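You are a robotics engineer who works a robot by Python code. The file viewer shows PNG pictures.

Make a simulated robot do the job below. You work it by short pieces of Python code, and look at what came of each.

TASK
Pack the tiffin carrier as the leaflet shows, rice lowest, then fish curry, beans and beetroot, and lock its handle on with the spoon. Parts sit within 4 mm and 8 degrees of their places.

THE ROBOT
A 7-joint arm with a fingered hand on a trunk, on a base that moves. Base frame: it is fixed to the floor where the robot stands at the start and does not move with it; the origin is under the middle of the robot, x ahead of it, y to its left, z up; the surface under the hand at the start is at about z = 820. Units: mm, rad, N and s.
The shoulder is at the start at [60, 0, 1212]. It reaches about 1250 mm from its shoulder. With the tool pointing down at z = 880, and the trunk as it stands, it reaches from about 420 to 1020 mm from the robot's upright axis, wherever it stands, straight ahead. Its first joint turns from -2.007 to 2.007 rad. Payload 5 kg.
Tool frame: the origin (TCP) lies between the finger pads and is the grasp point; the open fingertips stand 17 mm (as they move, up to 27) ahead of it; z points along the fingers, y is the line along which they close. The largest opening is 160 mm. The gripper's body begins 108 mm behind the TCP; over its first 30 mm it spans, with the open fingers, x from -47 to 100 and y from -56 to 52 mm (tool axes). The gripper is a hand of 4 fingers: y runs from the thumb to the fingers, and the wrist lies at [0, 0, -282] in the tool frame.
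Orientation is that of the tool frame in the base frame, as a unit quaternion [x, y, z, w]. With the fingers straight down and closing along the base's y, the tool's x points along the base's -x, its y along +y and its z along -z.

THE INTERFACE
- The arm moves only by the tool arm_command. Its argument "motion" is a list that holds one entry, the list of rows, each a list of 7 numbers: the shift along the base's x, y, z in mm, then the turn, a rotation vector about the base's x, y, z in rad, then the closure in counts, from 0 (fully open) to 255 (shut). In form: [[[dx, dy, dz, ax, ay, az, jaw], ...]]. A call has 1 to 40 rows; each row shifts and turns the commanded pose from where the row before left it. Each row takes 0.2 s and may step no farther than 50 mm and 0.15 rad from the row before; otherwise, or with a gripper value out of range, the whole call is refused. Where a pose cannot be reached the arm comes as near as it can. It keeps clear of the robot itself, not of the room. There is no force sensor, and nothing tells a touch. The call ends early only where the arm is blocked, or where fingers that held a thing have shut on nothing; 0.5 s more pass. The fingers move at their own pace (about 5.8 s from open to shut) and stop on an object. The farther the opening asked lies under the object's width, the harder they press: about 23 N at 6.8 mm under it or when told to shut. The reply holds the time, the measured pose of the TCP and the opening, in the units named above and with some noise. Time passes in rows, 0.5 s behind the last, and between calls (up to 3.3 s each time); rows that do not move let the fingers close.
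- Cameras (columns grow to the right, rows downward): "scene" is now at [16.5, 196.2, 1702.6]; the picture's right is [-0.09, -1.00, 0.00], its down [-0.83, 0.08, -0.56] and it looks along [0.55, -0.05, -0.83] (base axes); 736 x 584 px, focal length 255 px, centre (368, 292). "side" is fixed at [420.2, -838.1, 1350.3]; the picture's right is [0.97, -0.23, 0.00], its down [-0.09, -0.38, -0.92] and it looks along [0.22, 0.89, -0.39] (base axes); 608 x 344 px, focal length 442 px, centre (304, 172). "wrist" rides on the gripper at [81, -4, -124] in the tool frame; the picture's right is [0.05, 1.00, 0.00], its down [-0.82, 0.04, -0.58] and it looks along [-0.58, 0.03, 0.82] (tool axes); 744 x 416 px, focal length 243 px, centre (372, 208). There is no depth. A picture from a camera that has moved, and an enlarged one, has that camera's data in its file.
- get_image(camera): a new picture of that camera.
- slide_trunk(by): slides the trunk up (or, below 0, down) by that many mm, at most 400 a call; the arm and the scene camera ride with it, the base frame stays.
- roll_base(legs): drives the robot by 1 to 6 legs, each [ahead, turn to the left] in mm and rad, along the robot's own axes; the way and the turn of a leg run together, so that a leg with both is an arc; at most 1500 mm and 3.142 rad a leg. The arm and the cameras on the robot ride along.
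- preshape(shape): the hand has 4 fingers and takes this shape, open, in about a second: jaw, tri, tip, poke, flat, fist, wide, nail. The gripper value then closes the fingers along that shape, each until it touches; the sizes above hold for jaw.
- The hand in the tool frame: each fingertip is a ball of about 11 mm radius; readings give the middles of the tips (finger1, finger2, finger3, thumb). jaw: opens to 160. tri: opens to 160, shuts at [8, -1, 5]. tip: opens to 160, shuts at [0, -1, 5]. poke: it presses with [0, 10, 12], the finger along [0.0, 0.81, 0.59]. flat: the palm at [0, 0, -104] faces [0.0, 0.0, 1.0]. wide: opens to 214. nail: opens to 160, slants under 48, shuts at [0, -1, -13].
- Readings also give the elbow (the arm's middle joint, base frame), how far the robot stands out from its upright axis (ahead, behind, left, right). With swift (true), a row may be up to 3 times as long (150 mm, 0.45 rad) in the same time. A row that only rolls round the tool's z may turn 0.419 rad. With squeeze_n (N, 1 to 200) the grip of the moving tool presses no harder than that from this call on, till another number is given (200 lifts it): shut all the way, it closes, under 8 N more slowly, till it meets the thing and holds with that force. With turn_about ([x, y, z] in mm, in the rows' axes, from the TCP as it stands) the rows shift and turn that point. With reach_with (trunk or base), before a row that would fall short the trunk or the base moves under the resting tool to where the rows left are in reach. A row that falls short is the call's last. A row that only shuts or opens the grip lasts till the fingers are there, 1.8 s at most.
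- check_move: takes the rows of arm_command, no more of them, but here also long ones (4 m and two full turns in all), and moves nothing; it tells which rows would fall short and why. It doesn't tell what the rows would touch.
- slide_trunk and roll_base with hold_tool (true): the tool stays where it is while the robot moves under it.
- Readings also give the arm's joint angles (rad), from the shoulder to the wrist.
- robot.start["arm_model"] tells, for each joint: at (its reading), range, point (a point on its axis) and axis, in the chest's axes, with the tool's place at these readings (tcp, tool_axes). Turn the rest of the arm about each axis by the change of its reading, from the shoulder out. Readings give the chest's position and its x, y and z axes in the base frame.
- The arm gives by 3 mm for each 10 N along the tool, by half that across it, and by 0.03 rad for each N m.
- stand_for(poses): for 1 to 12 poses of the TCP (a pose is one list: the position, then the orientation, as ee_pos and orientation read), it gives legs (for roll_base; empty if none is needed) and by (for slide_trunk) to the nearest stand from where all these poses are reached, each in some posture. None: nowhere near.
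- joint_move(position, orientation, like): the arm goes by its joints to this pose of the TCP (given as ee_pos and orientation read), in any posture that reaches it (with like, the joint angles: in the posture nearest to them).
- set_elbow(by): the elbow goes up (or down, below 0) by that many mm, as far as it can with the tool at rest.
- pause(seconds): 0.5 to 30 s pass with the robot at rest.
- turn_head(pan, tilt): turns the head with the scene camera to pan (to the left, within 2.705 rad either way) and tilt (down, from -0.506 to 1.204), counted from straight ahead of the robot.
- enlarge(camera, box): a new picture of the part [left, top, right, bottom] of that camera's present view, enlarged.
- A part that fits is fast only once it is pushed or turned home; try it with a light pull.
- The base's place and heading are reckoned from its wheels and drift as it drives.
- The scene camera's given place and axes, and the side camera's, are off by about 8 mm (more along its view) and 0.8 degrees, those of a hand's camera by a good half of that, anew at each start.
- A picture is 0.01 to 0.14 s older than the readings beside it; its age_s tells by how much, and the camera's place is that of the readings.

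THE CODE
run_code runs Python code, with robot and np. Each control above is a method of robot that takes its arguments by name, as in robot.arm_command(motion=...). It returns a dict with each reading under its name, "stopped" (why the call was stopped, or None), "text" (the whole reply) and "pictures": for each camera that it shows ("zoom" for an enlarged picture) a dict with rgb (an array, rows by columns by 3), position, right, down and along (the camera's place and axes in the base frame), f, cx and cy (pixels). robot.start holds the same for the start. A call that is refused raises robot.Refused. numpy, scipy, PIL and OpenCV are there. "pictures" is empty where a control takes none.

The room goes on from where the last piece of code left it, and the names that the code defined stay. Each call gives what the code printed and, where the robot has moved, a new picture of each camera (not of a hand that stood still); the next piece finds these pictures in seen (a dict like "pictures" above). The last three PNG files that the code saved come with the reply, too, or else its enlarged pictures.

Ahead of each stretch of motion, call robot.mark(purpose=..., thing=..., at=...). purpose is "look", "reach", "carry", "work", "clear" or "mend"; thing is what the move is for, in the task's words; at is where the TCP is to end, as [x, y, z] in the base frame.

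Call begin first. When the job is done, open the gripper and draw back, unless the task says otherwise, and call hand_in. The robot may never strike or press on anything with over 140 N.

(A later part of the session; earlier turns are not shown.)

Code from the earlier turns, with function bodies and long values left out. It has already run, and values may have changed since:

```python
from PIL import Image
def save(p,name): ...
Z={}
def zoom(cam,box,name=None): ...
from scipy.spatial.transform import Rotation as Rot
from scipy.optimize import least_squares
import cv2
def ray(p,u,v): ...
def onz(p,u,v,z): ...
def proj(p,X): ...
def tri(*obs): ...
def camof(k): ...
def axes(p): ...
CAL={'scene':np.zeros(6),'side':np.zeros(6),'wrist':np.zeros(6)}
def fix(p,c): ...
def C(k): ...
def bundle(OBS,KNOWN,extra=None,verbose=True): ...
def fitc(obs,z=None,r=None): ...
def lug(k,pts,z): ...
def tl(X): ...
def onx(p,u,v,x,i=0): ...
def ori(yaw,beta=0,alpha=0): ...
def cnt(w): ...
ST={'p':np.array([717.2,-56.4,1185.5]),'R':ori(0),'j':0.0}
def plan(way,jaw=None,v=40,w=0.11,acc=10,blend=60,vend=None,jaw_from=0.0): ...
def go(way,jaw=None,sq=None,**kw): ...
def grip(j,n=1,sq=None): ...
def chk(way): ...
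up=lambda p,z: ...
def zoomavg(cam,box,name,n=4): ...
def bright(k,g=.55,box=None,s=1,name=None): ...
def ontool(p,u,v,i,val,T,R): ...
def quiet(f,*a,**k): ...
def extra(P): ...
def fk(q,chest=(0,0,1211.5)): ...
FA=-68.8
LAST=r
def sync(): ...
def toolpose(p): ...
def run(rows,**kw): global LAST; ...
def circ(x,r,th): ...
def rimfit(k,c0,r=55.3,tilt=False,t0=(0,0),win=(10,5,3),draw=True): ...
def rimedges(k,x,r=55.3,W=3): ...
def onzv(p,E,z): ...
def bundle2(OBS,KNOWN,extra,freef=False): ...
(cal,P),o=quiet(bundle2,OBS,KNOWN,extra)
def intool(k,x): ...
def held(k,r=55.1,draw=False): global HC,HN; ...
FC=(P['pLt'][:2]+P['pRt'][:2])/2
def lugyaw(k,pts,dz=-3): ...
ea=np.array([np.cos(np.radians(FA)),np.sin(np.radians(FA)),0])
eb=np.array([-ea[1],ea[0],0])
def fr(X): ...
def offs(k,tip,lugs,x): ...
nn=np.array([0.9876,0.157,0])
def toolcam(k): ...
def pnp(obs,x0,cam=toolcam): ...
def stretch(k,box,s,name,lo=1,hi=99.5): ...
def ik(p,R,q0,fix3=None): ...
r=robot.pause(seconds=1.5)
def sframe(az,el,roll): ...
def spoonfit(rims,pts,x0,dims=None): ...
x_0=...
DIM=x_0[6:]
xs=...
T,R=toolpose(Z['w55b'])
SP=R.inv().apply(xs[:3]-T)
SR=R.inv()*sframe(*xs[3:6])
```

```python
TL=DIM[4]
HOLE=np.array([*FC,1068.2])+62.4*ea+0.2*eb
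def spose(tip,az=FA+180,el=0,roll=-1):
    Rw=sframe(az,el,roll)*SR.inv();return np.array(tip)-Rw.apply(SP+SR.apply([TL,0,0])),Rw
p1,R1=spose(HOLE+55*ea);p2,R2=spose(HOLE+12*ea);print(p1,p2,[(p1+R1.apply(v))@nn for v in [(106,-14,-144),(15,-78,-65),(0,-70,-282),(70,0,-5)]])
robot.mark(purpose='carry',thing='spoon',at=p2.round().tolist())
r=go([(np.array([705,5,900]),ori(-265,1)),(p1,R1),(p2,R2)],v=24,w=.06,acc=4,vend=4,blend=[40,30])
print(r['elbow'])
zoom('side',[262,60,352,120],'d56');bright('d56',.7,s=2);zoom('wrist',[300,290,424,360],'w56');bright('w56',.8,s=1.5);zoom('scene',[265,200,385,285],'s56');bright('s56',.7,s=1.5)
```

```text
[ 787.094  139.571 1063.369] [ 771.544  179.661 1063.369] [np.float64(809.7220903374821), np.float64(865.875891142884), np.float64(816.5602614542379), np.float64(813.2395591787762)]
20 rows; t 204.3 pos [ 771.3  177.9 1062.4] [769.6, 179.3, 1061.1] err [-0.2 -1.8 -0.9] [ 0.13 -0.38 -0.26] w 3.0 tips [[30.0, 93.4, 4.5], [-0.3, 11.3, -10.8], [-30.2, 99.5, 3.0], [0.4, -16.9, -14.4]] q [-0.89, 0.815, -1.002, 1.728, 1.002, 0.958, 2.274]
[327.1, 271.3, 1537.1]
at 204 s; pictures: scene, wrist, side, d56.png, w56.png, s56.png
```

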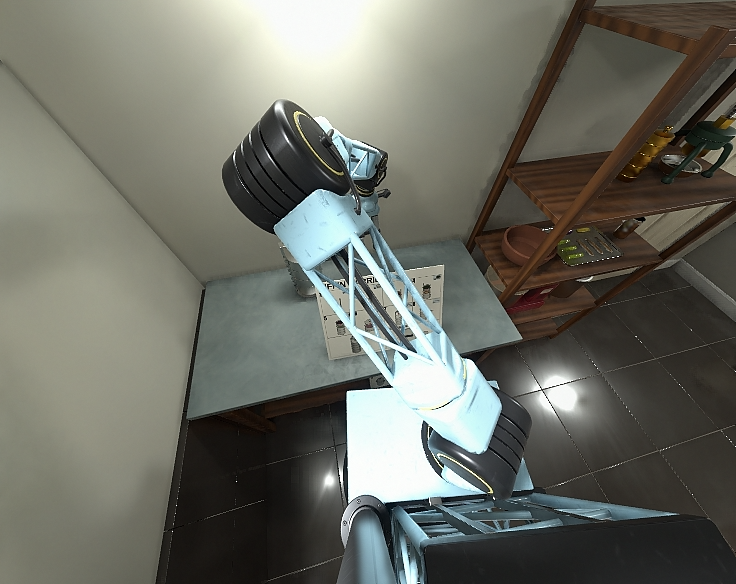

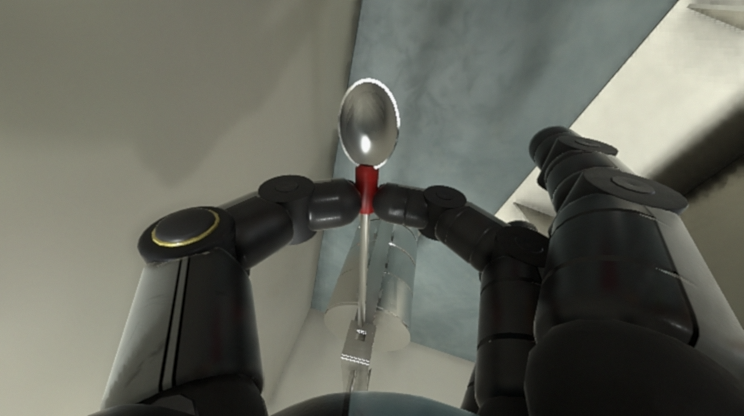

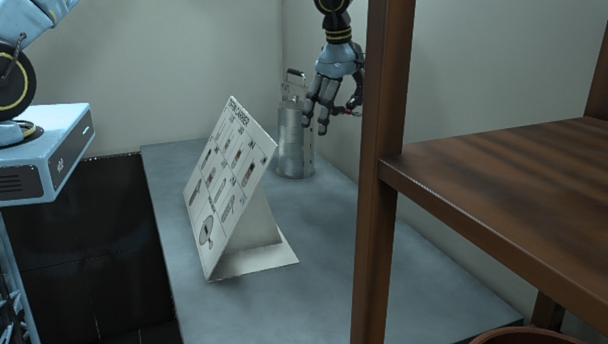

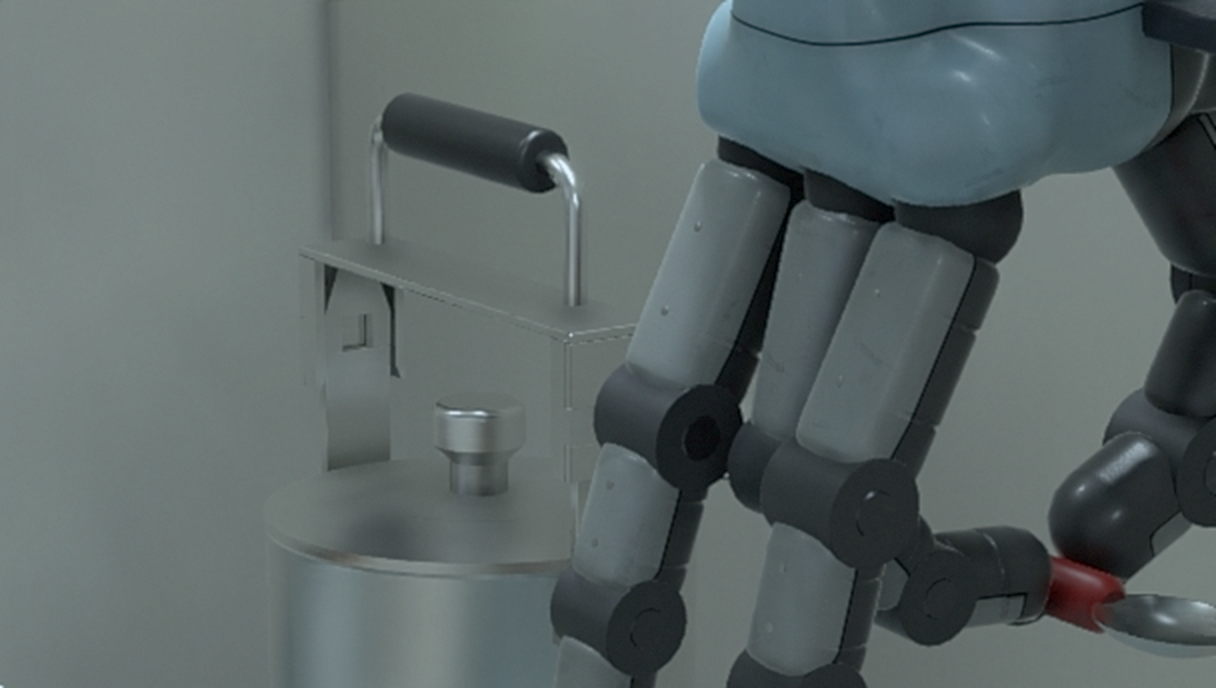

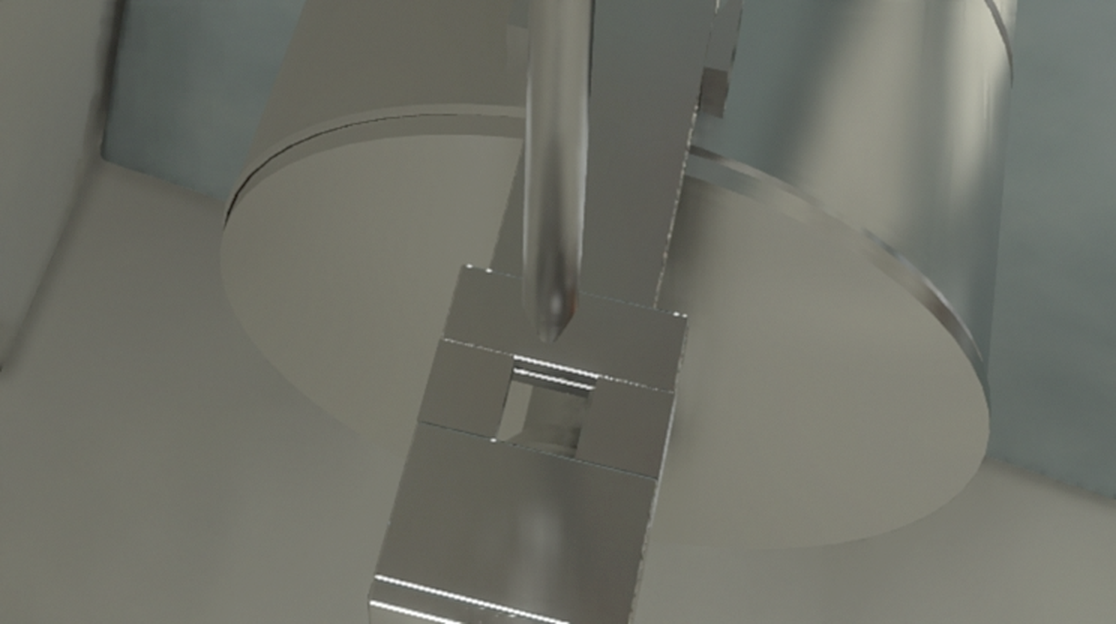

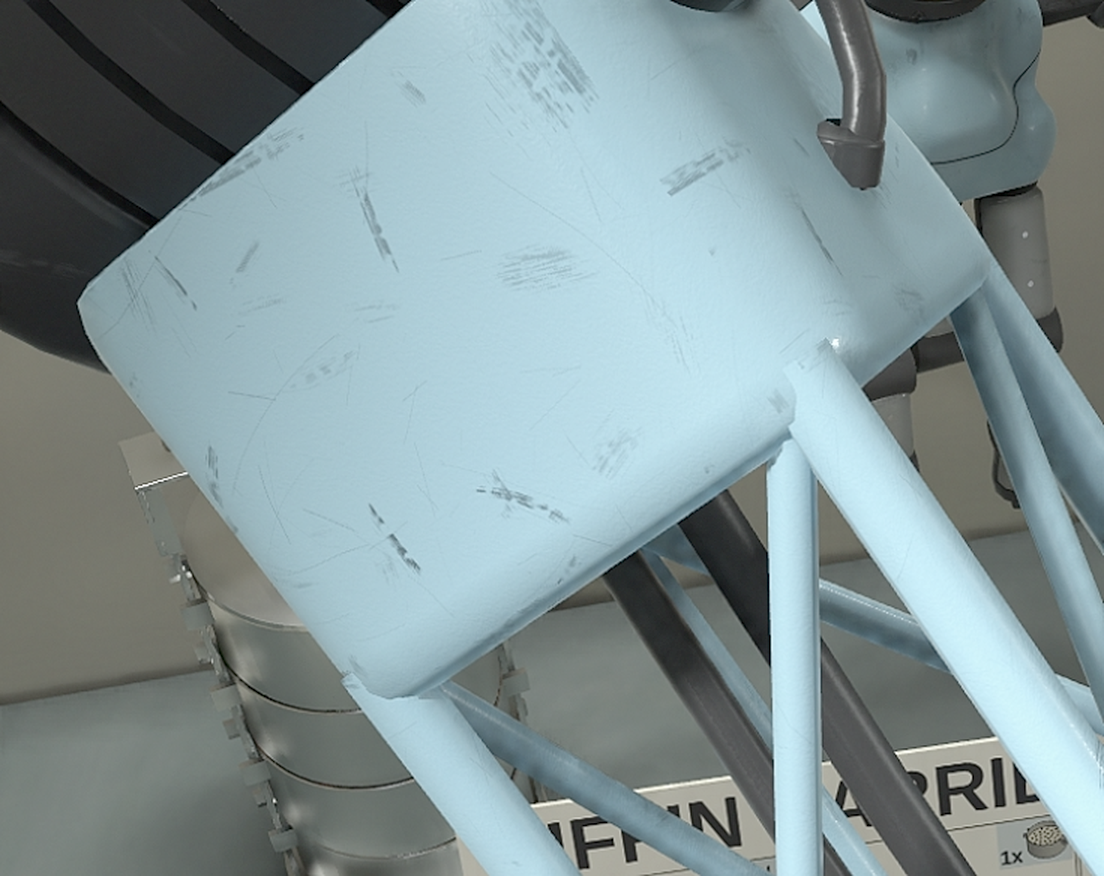

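```python
def onea(k,u,v,a):
    o,d=ray(C(k),u,v);return o+d*((a-(o-[*FC,0])@ea)/(d@ea))
T,R=toolpose(Z['w56']);tipw=T+R.apply(SP+SR.apply([TL,0,0]));print('tip',fr(tipw),'collar',fr(T+R.apply(SP)),proj(C('w56'),tipw)*1.5)
for a in (60,62.4,65):
    X=np.array([fr(onea('w56',u/1.5,v/1.5,a)) for u,v in [(514,356),(597,377),(495,439),(576,459),(464,265),(688,316),(370,602)]]);print(a,X[:4].mean(0),X[1,1]-X[0,1],X[2,2]-X[0,2],X[5,1]-X[4,1],X[6,2],X[4,2])
print('lid',fr(fitc([('w56',[(u/1.5,v/1.5) for u,v in [(221,255),(250,195),(330,148),(450,134),(700,179),(850,240),(950,330),(989,420),(960,500),(860,546),(740,547),(260,352),(330,415)]])],r=55.1)[0][:3]))
print('side: collar',fr(tri((C('d56'),1080/2,588/2),(fix(LAST['pictures']['wrist'] if LAST['pictures'] else robot.get_image(camera='wrist')['pictures']['wrist'],CAL['wrist']),367.3,178))[0]))
print('side holes',fr(onea('d44',748/2,497/2,63.5)),fr(onea('d44',423/2,386/2,-55.8)))
```

```text
tip [  76.     0.  1067.3] collar [ 220.2   -0.6 1067.3] [554.517 334.903]
60 [  60.       0.7   1067.825] -9.8 9.300000000000182 -26.8 1091.0 1054.2
62.4 [  62.4     0.45 1068.85] -9.7 9.200000000000045 -26.6 1091.9 1055.4
65 [  65.     0.2 1070. ] -9.6 9.099999999999909 -26.299999999999997 1092.8 1056.7
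lid [   2.6    0.7 1035.2]
side: collar [ 239.5   -1.6 1065.3]
side holes [  63.5   -2.7 1068.1] [ -55.8   -1.6 1068. ]
at 204 s; pictures: none, as the robot has not moved
```

```python
print(fr(onea('d56',1103/2,604/2,248.5)),fr(onea('d56',1062/2,585/2,234)))
r=go([(ST['p']-5*ea+[0,0,1.2],ST['R']),(ST['p']-13.5*ea+[0,0,1.2],ST['R'])],v=5,acc=3,vend=3,blend=3)
zoom('side',[272,70,362,130],'d57');bright('d57',.7,s=2);zoom('wrist',[300,290,424,360],'w57');bright('w57',.8,s=1.5)
```

```text
[ 248.5   -5.2 1065. ] [ 234.    -4.6 1065.8]
5 rows; t 205.4 pos [ 764.4  190.1 1063.7] [763.6, 191.1, 1062.0] err [-2.3 -2.1 -0.8] [ 0.19 -0.28 -0.28] w 3.0 tips [[30.0, 93.4, 4.5], [-0.3, 11.3, -10.8], [-30.2, 99.5, 3.0], [0.4, -16.9, -14.4]] q [-0.913, 0.81, -1.002, 1.733, 0.998, 0.955, 2.295]
at 205 s; pictures: scene, wrist, side, d57.png, w57.png
```

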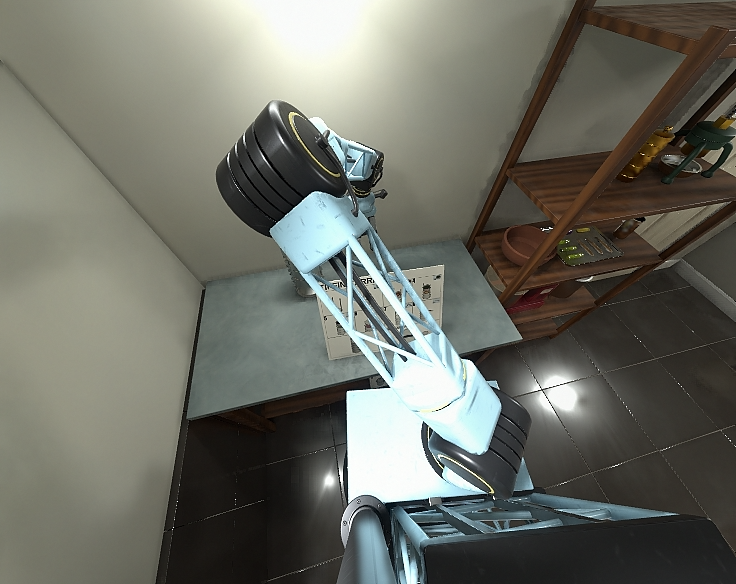

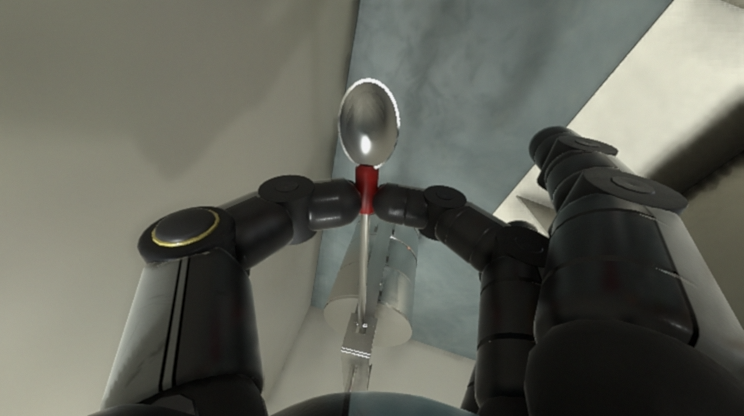

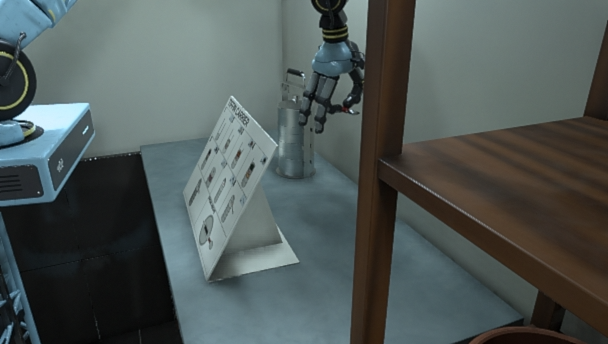

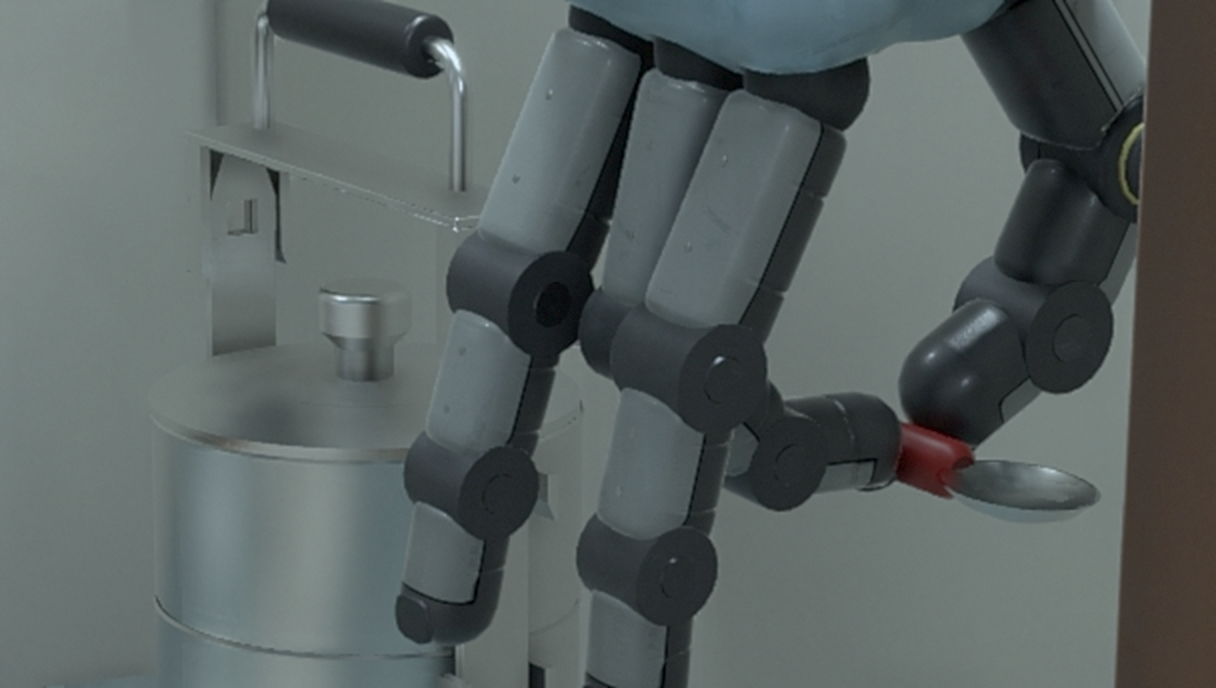

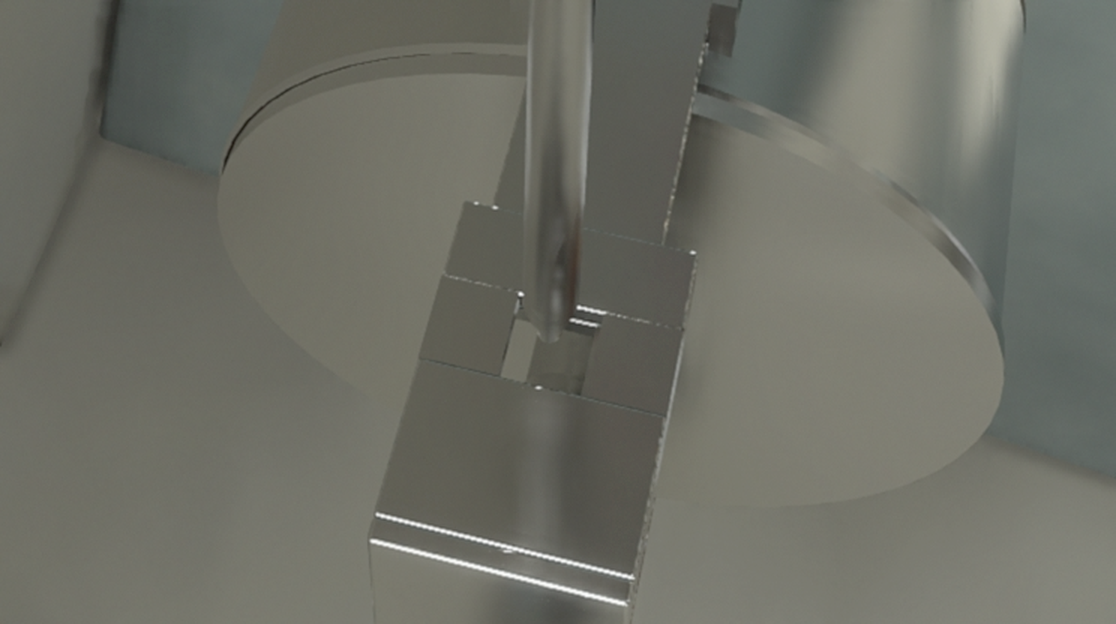

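```python
def tipcmd(): return ST['p']+ST['R'].apply(SP+SR.apply([TL,0,0]))
t0=tipcmd();AZ=FA+180+0.1;EL=-0.3
r=go([spose(t0-2*ea+[0,0,0.9],AZ,EL),spose(t0-60*ea+[0,0,0.9]+0.2*eb,AZ,EL)],v=8,acc=2,vend=4,blend=2)
zoom('side',[262,65,352,125],'d58');bright('d58',.7,s=2);zoom('wrist',[300,265,424,335],'w58');bright('w58',.8,s=1.5);zoom('scene',[265,200,385,285],'s58');bright('s58',.7,s=1.5)
```

```text
11 rows; t 208.0 pos [ 743.1  248.1 1065.8] [742.7, 248.3, 1063.8] err [-2.3 -0.2 -0.5] [-0.05 -0.09 -0.  ] w 3.0 tips [[30.0, 93.4, 4.5], [-0.3, 11.3, -10.8], [-30.2, 99.5, 3.0], [0.4, -16.9, -14.4]] q [-1.012, 0.801, -1.007, 1.744, 0.974, 0.934, 2.386]
at 208 s; pictures: scene, wrist, side, d58.png, w58.png, s58.png
```

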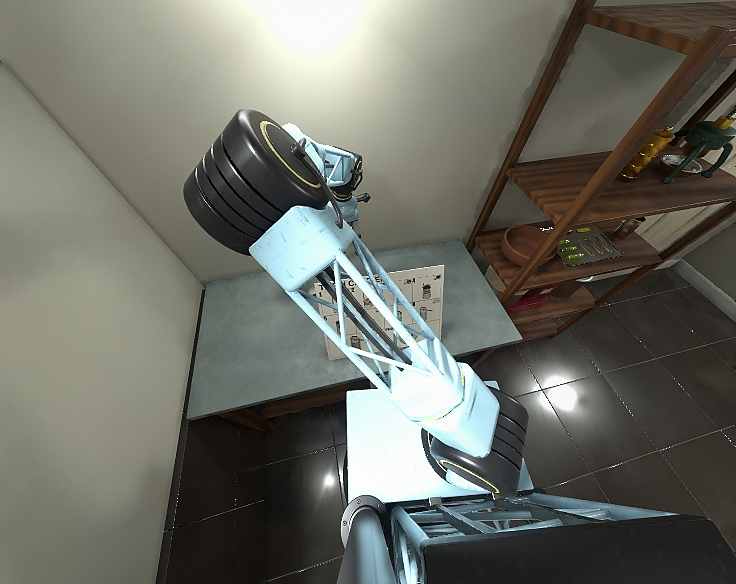

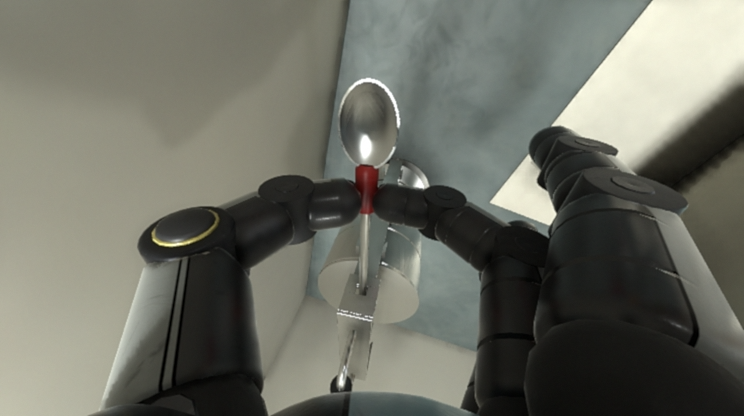

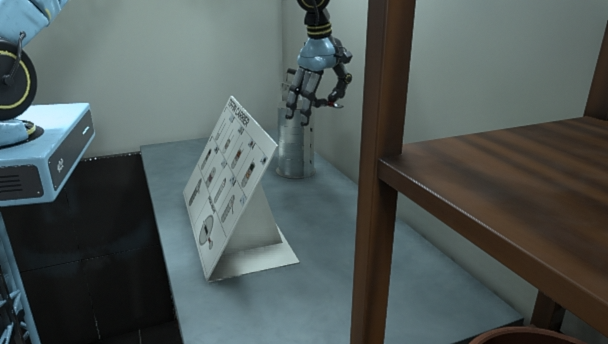

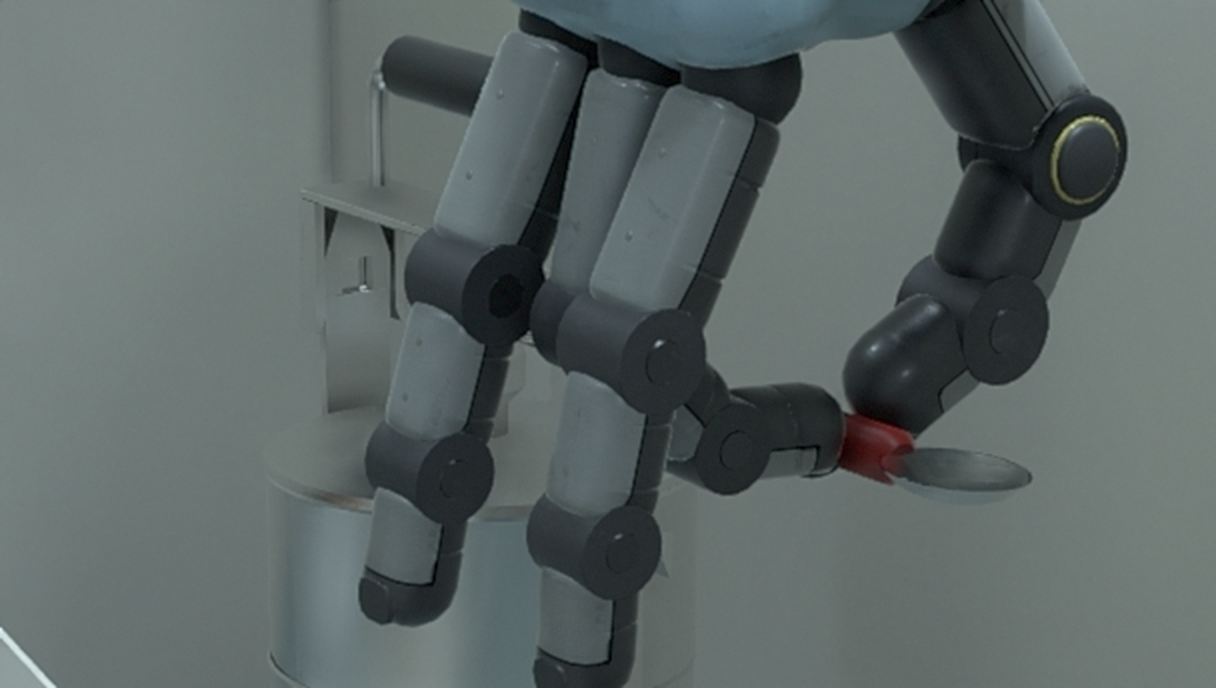

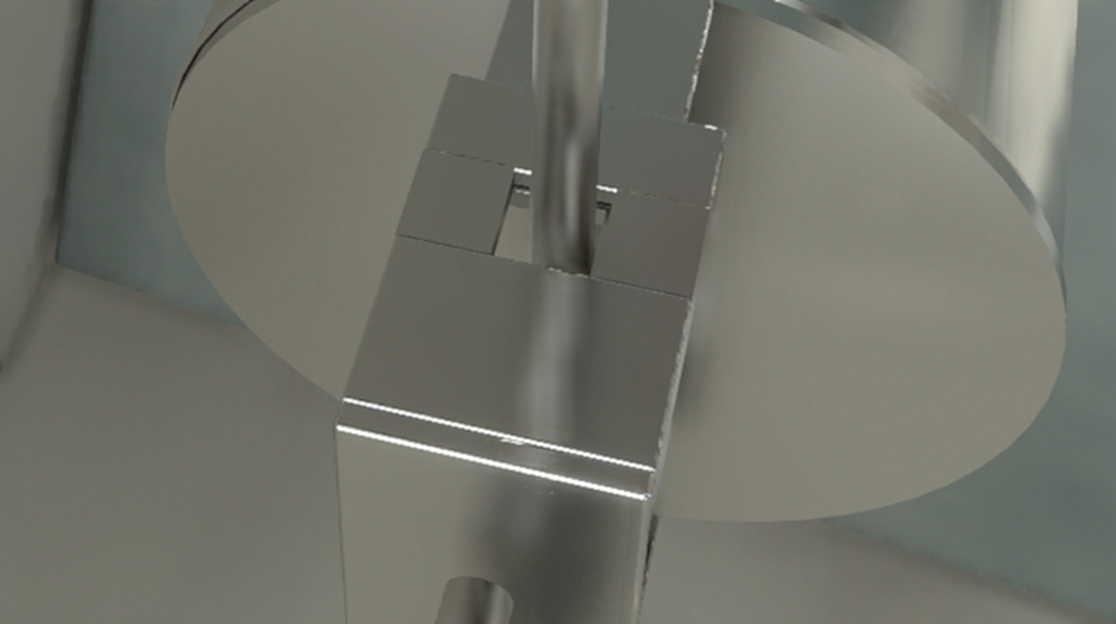

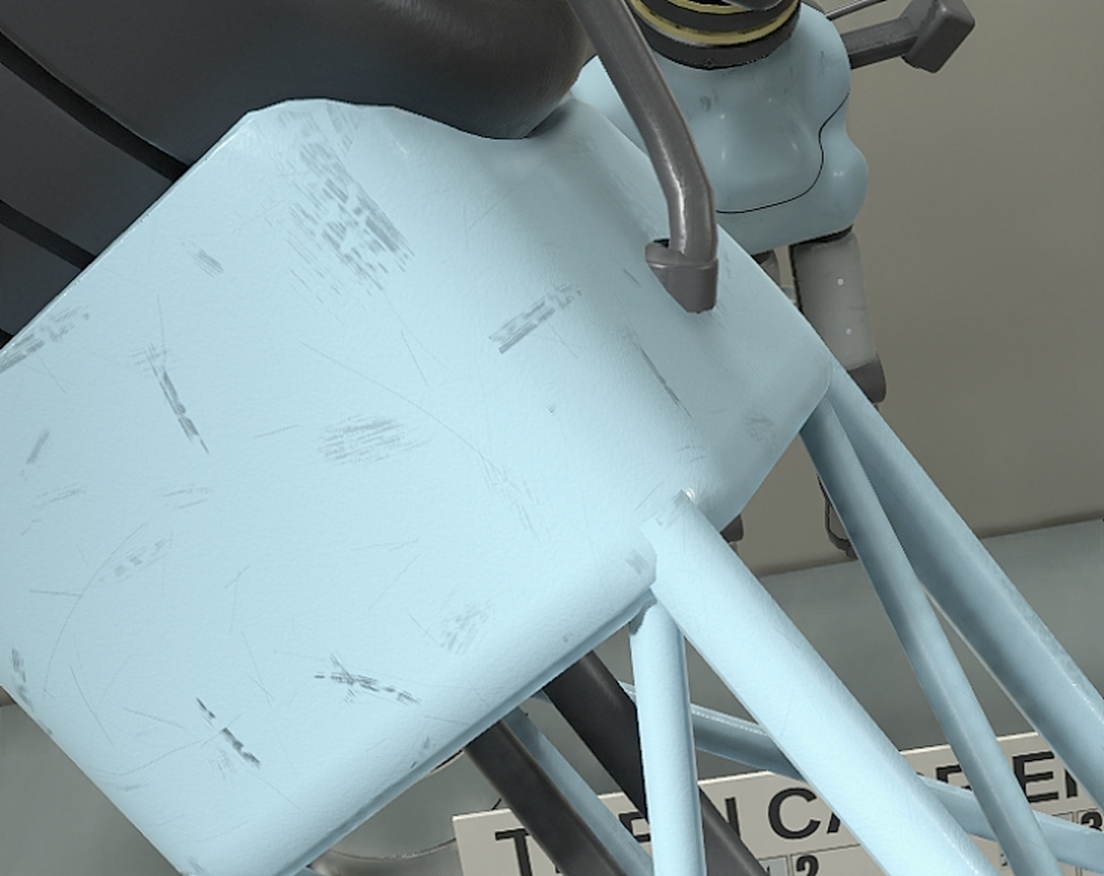

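```python
T,R=toolpose(Z['w58']);print('tip',fr(T+R.apply(SP+SR.apply([TL,0,0]))),'collar',fr(T+R.apply(SP)))
print('hole',fr(onea('w58',554/1.5,222/1.5,62.4)))
print('lid',fr(fitc([('w58',[(u/1.5,v/1.5) for u,v in [(165,150),(185,240),(240,320),(330,393),(700,520),(820,519),(950,485),(1040,410),(1066,320),(1040,230),(960,135),(850,60),(740,12),(215,42)]])],r=55.1)[0][:3]))
print('side collar rear',fr(onea('d58',898/2,458/2,fr(T+R.apply(SP))[0]+28.5)))
h1=onea('d44',748/2,497/2,63.5);h2=onea('d44',423/2,386/2,-55.8)
im=np.array(Image.fromarray(Z['d58']['rgb']).point(lambda v:255*(v/255)**.7).resize((1824,1032),Image.LANCZOS))
for s in np.linspace(0,2.3,40):
    u,v=proj(C('d58'),h2+(h1-h2)*s)*3;cv2.circle(im,(int(u),int(v)),2,(255,255,0),-1)
Image.fromarray(im[330:800,450:1600]).save('a.png')
```

```text
tip [   0.3   -1.9 1069.6] collar [ 144.5   -1.6 1070.5]
hole [  62.4   -0.5 1069.9]
lid [  -1.     0.6 1034.6]
side collar rear [ 173.    -2.  1067.9]
at 208 s; pictures: a.png
```

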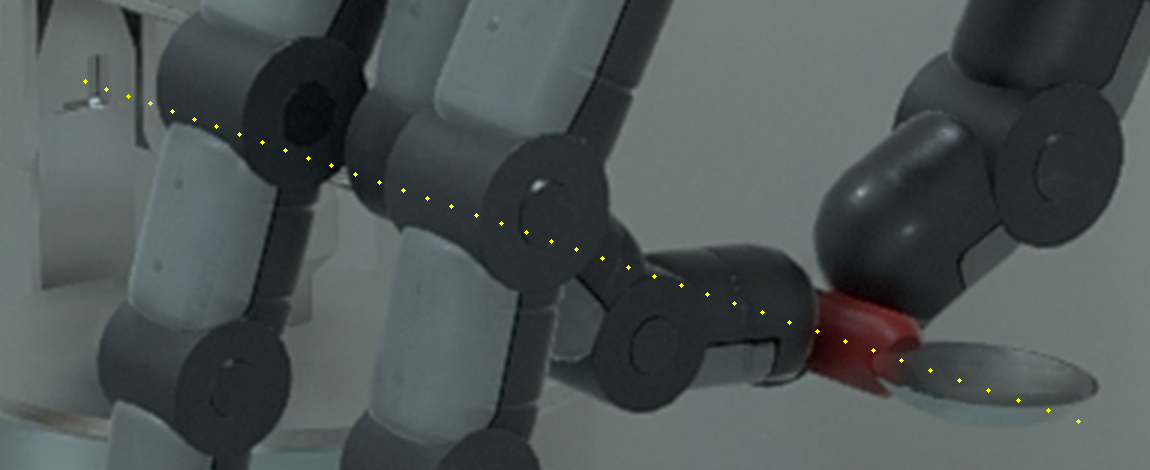

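```python
t0=tipcmd();AZ=FA+180-0.1;EL=-0.2
r=go([spose(t0-15*ea+1.2*eb+[0,0,0.1],AZ,EL),spose(t0-62*ea+1.4*eb+[0,0,0.1],AZ,EL)],v=8,acc=3,vend=2,blend=8)
zoom('side',[250,65,340,125],'d59');bright('d59',.7,s=2);zoom('wrist',[270,150,470,290],'w59');bright('w59',.7,s=1.5)
```

```text
11 rows; t 210.7 pos [ 723.   306.  1064.2] [722.4, 305.7, 1063.9] err [-0.7 -0.5 -1.9] [-0.19 -0.09 -0.27] w 3.0 tips [[30.0, 93.4, 4.5], [-0.3, 11.3, -10.8], [-30.2, 99.5, 3.0], [0.4, -16.9, -14.4]] q [-1.11, 0.813, -1.019, 1.738, 0.972, 0.927, 2.489]
at 211 s; pictures: scene, wrist, side, d59.png, w59.png
```

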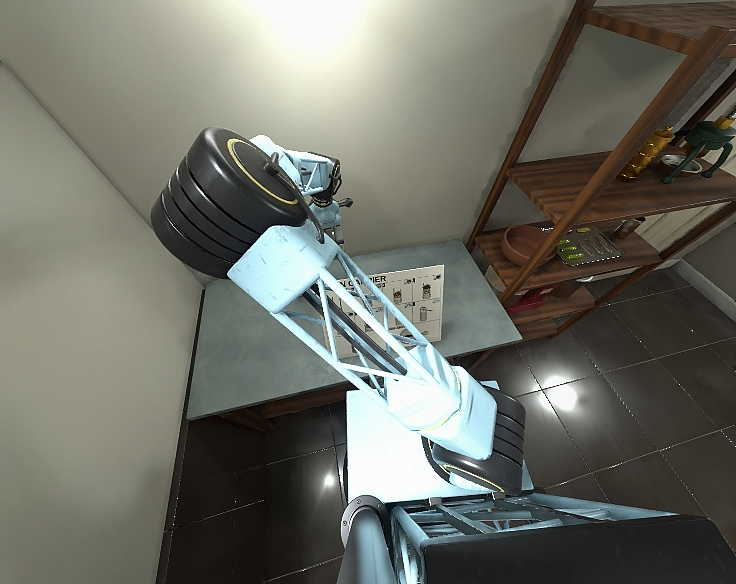

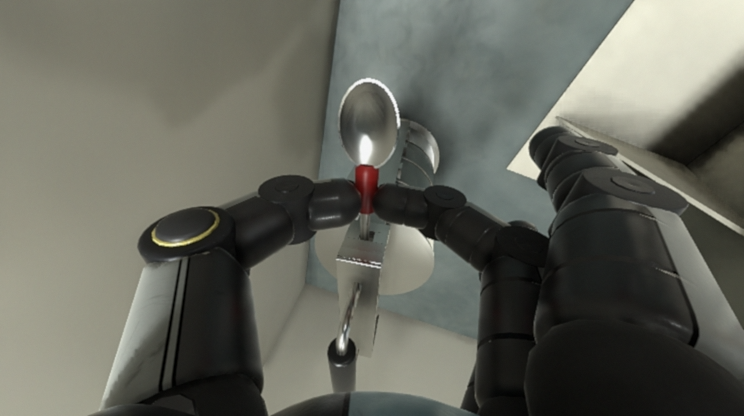

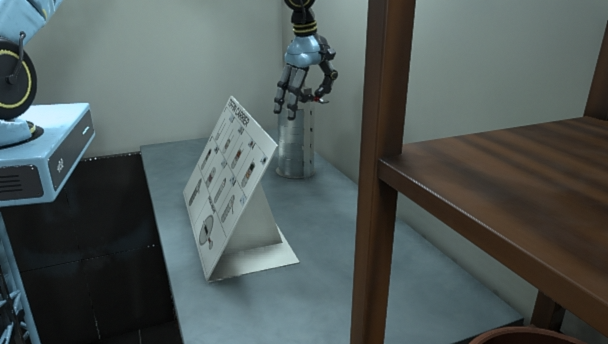

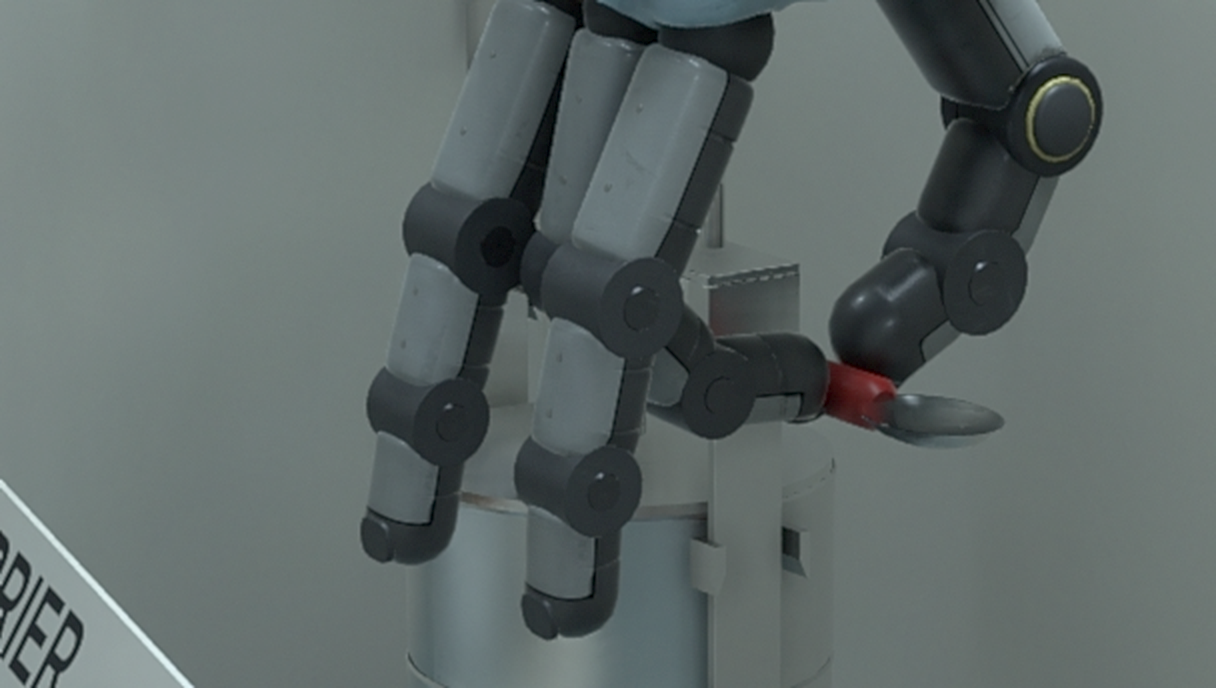

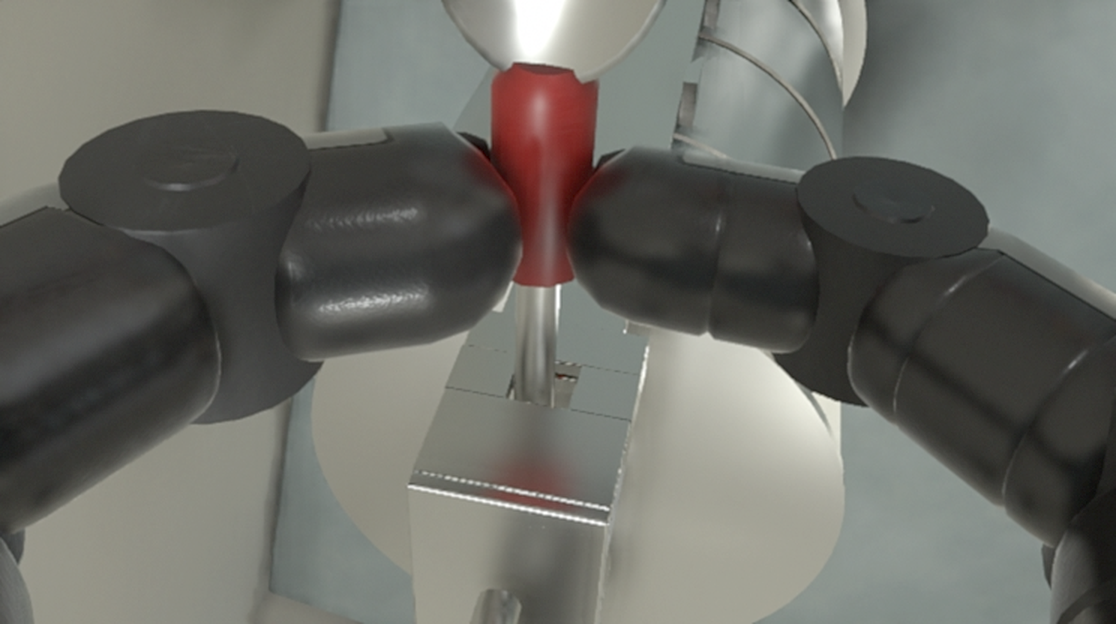

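```python
T,R=toolpose(Z['w59']);cfr=fr(T+R.apply(SP));print('collar',cfr,proj(C('w59'),T+R.apply(SP+SR.apply([0,0,6])))*1.5)
def face(k,s,pts):
    def res(x):
        return np.concatenate([proj(C(k),np.array([*FC,0])+x[0]*ea+(x[1]+b)*eb+[0,0,x[2]-d])*s-uv for (b,d),uv in pts])
    so=least_squares(res,[62,0,1091]);print(k,so.x.round(2),np.abs(so.fun).max().round(1));return so.x
f58=face('w58',1.5,[((13.3,0),(336,427)),((13.3,0),(649,498)),((13.3,18.4),(397,235)),((-13.3,18.4),(692,297)),((13.3,27.7),(423,149)),((-13.3,27.7),(710,208)),((13.3,36.5),(451,73)),((-13.3,36.5),(726,129))])
f59=face('w59',1.5,[((13.3,0),(408,486)),((-13.3,0),(608,525)),((13.3,18.4),(445,387)),((-13.3,18.4),(631,420)),((13.3,27.7),(461,345)),((-13.3,27.7),(640,374))])
f58=face('w58',1.5,[((13.3,0),(336,427)),((-13.3,0),(649,498)),((13.3,18.4),(397,235)),((-13.3,18.4),(692,297)),((13.3,27.7),(423,149)),((-13.3,27.7),(710,208)),((13.3,36.5),(451,73)),((-13.3,36.5),(726,129))])
print('gap',cfr[0]-f59[0],144.5-62-f58[0], 'by hole height',cfr[0]-fr(onz(C('w59'),543/1.5,381/1.5,cfr[2]))[0])
print('side corner now/before',fr(onea('d59',799/2,265/2,63.5)),fr(onea('d44',804/2,373/2,63.5)))
```

```text
collar [  83.3    0.7 1068.9] [530.85  298.496]
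w58 [  36.38   -1.02 1076.71] 247.8
w59 [  62.98   -0.34 1091.94] 2.8
w58 [  61.95   -0.53 1092.52] 3.7
gap 20.31882866219064 20.549129694290812 by hole height 20.299999999999997
side corner now/before [  63.5   10.4 1090.4] [  63.5   10.4 1090.6]
at 211 s; pictures: none, as the robot has not moved
```

```python
O=P['lTL'];e1=(P['lTR']-O);e1/=np.linalg.norm(e1);e2=P['lBL']-O;e2-=e1*(e2@e1);e2/=np.linalg.norm(e2)
def rect(k,x0,x1,y0,y1,s):
    xs,ys=np.meshgrid(np.arange(x0,x1,1/s),np.arange(y0,y1,1/s));X=O+xs[...,None]*e1+ys[...,None]*e2;uv=proj(C(k),X.reshape(-1,3)).reshape(*xs.shape,2).astype('float32')
    return cv2.remap(Z[k]['rgb'],uv[...,0]-.5,uv[...,1]-.5,cv2.INTER_CUBIC)
im=rect('l3',250,380,215,295,10);Image.fromarray(im).point(lambda v:min(255,v*1.6)).save('a.png')
im=rect('l3',70,150,210,295,9);Image.fromarray(im).point(lambda v:min(255,v*1.6)).save('b.png')
```

```text
Traceback (most recent call last):
  File "code91", line 6, in <module>
    im=rect('l3',250,380,215,295,10);Image.fromarray(im).point(lambda v:min(255,v*1.6)).save('a.png')
  File "code91", line 4, in rect
    xs,ys=np.meshgrid(np.arange(x0,x1,1/s),np.arange(y0,y1,1/s));X=O+xs[...,None]*e1+ys[...,None]*e2;uv=proj(C(k),X.reshape(-1,3)).reshape(*xs.shape,2).astype('float32')
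                                                                                                             ~^^^
  File "code11", line 10, in C
    def C(k): return fix(Z[k],CAL[camof(k)])
                                  ~~~~~^^^
  File "code11", line 2, in camof
    def camof(k): return {'s':'scene','d':'side','w':'wrist'}[k[0]]
                         ~~~~~~~~~~~~~~~~~~~~~~~~~~~~~~~~~~~~^^^^^^
KeyError: 'l'
at 211 s; pictures: none, as the robot has not moved
```

```python
Z['s_l3']=Z['l3']
im=rect('s_l3',250,390,215,295,10);Image.fromarray(im).point(lambda v:min(255,v*1.6)).save('a.png')
im=rect('s_l3',70,150,210,295,9);Image.fromarray(im).point(lambda v:min(255,v*1.6)).save('b.png')
```

```text
at 211 s; pictures: a.png, b.png
```

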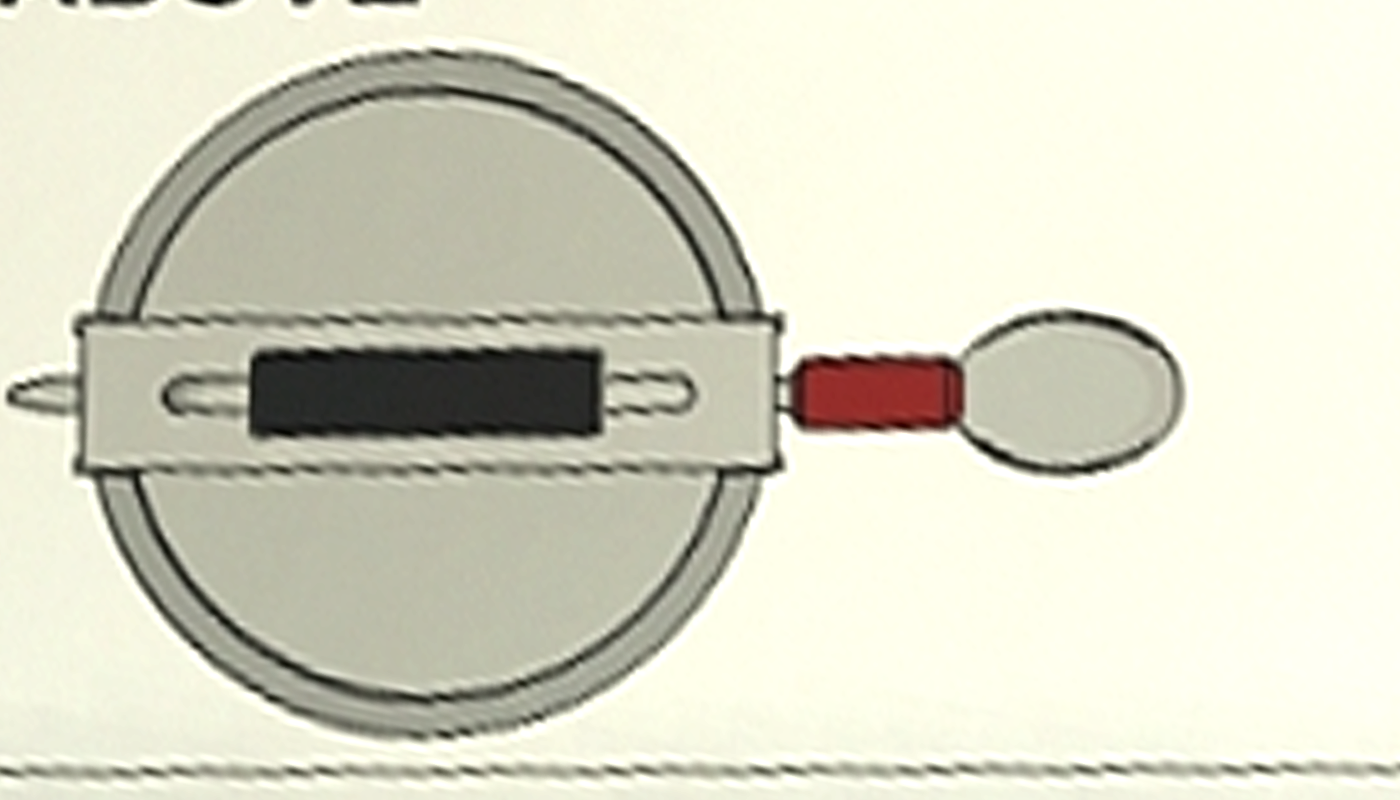

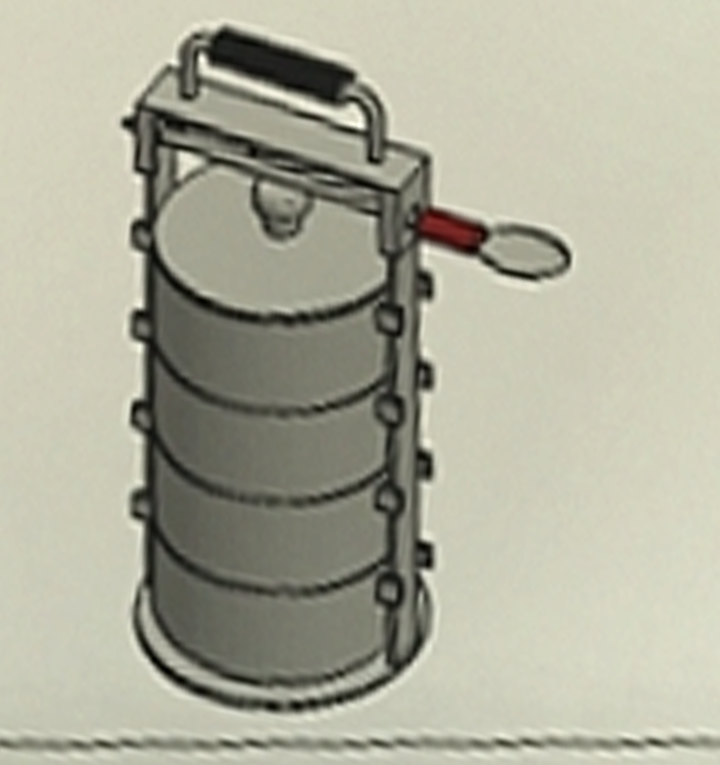

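```python
pe=ST['p']-17.0*ea-0.8*eb+[0,0,-0.4]
robot.mark(purpose='work',thing='spoon',at=pe.round().tolist())
r=go([(ST['p']-4*ea-0.7*eb,ST['R']),(pe,ST['R'])],v=4,acc=2,vend=1.5,blend=3)
zoom('side',[240,60,340,130],'d60');bright('d60',.7,s=2);zoom('wrist',[270,150,470,290],'w60');bright('w60',.7,s=1.5)
```

```text
7 rows; t 212.4 pos [ 716.4  319.5 1066.5] [714.9, 320.9, 1064.5] err [-0.5 -2.5  0.8] [-0.16 -0.17 -0.2 ] w 3.0 tips [[30.0, 93.4, 4.5], [-0.3, 11.3, -10.8], [-30.2, 99.5, 3.0], [0.4, -16.9, -14.4]] q [-1.134, 0.812, -1.021, 1.74, 0.967, 0.923, 2.513]
at 212 s; pictures: scene, wrist, side, d60.png, w60.png
```

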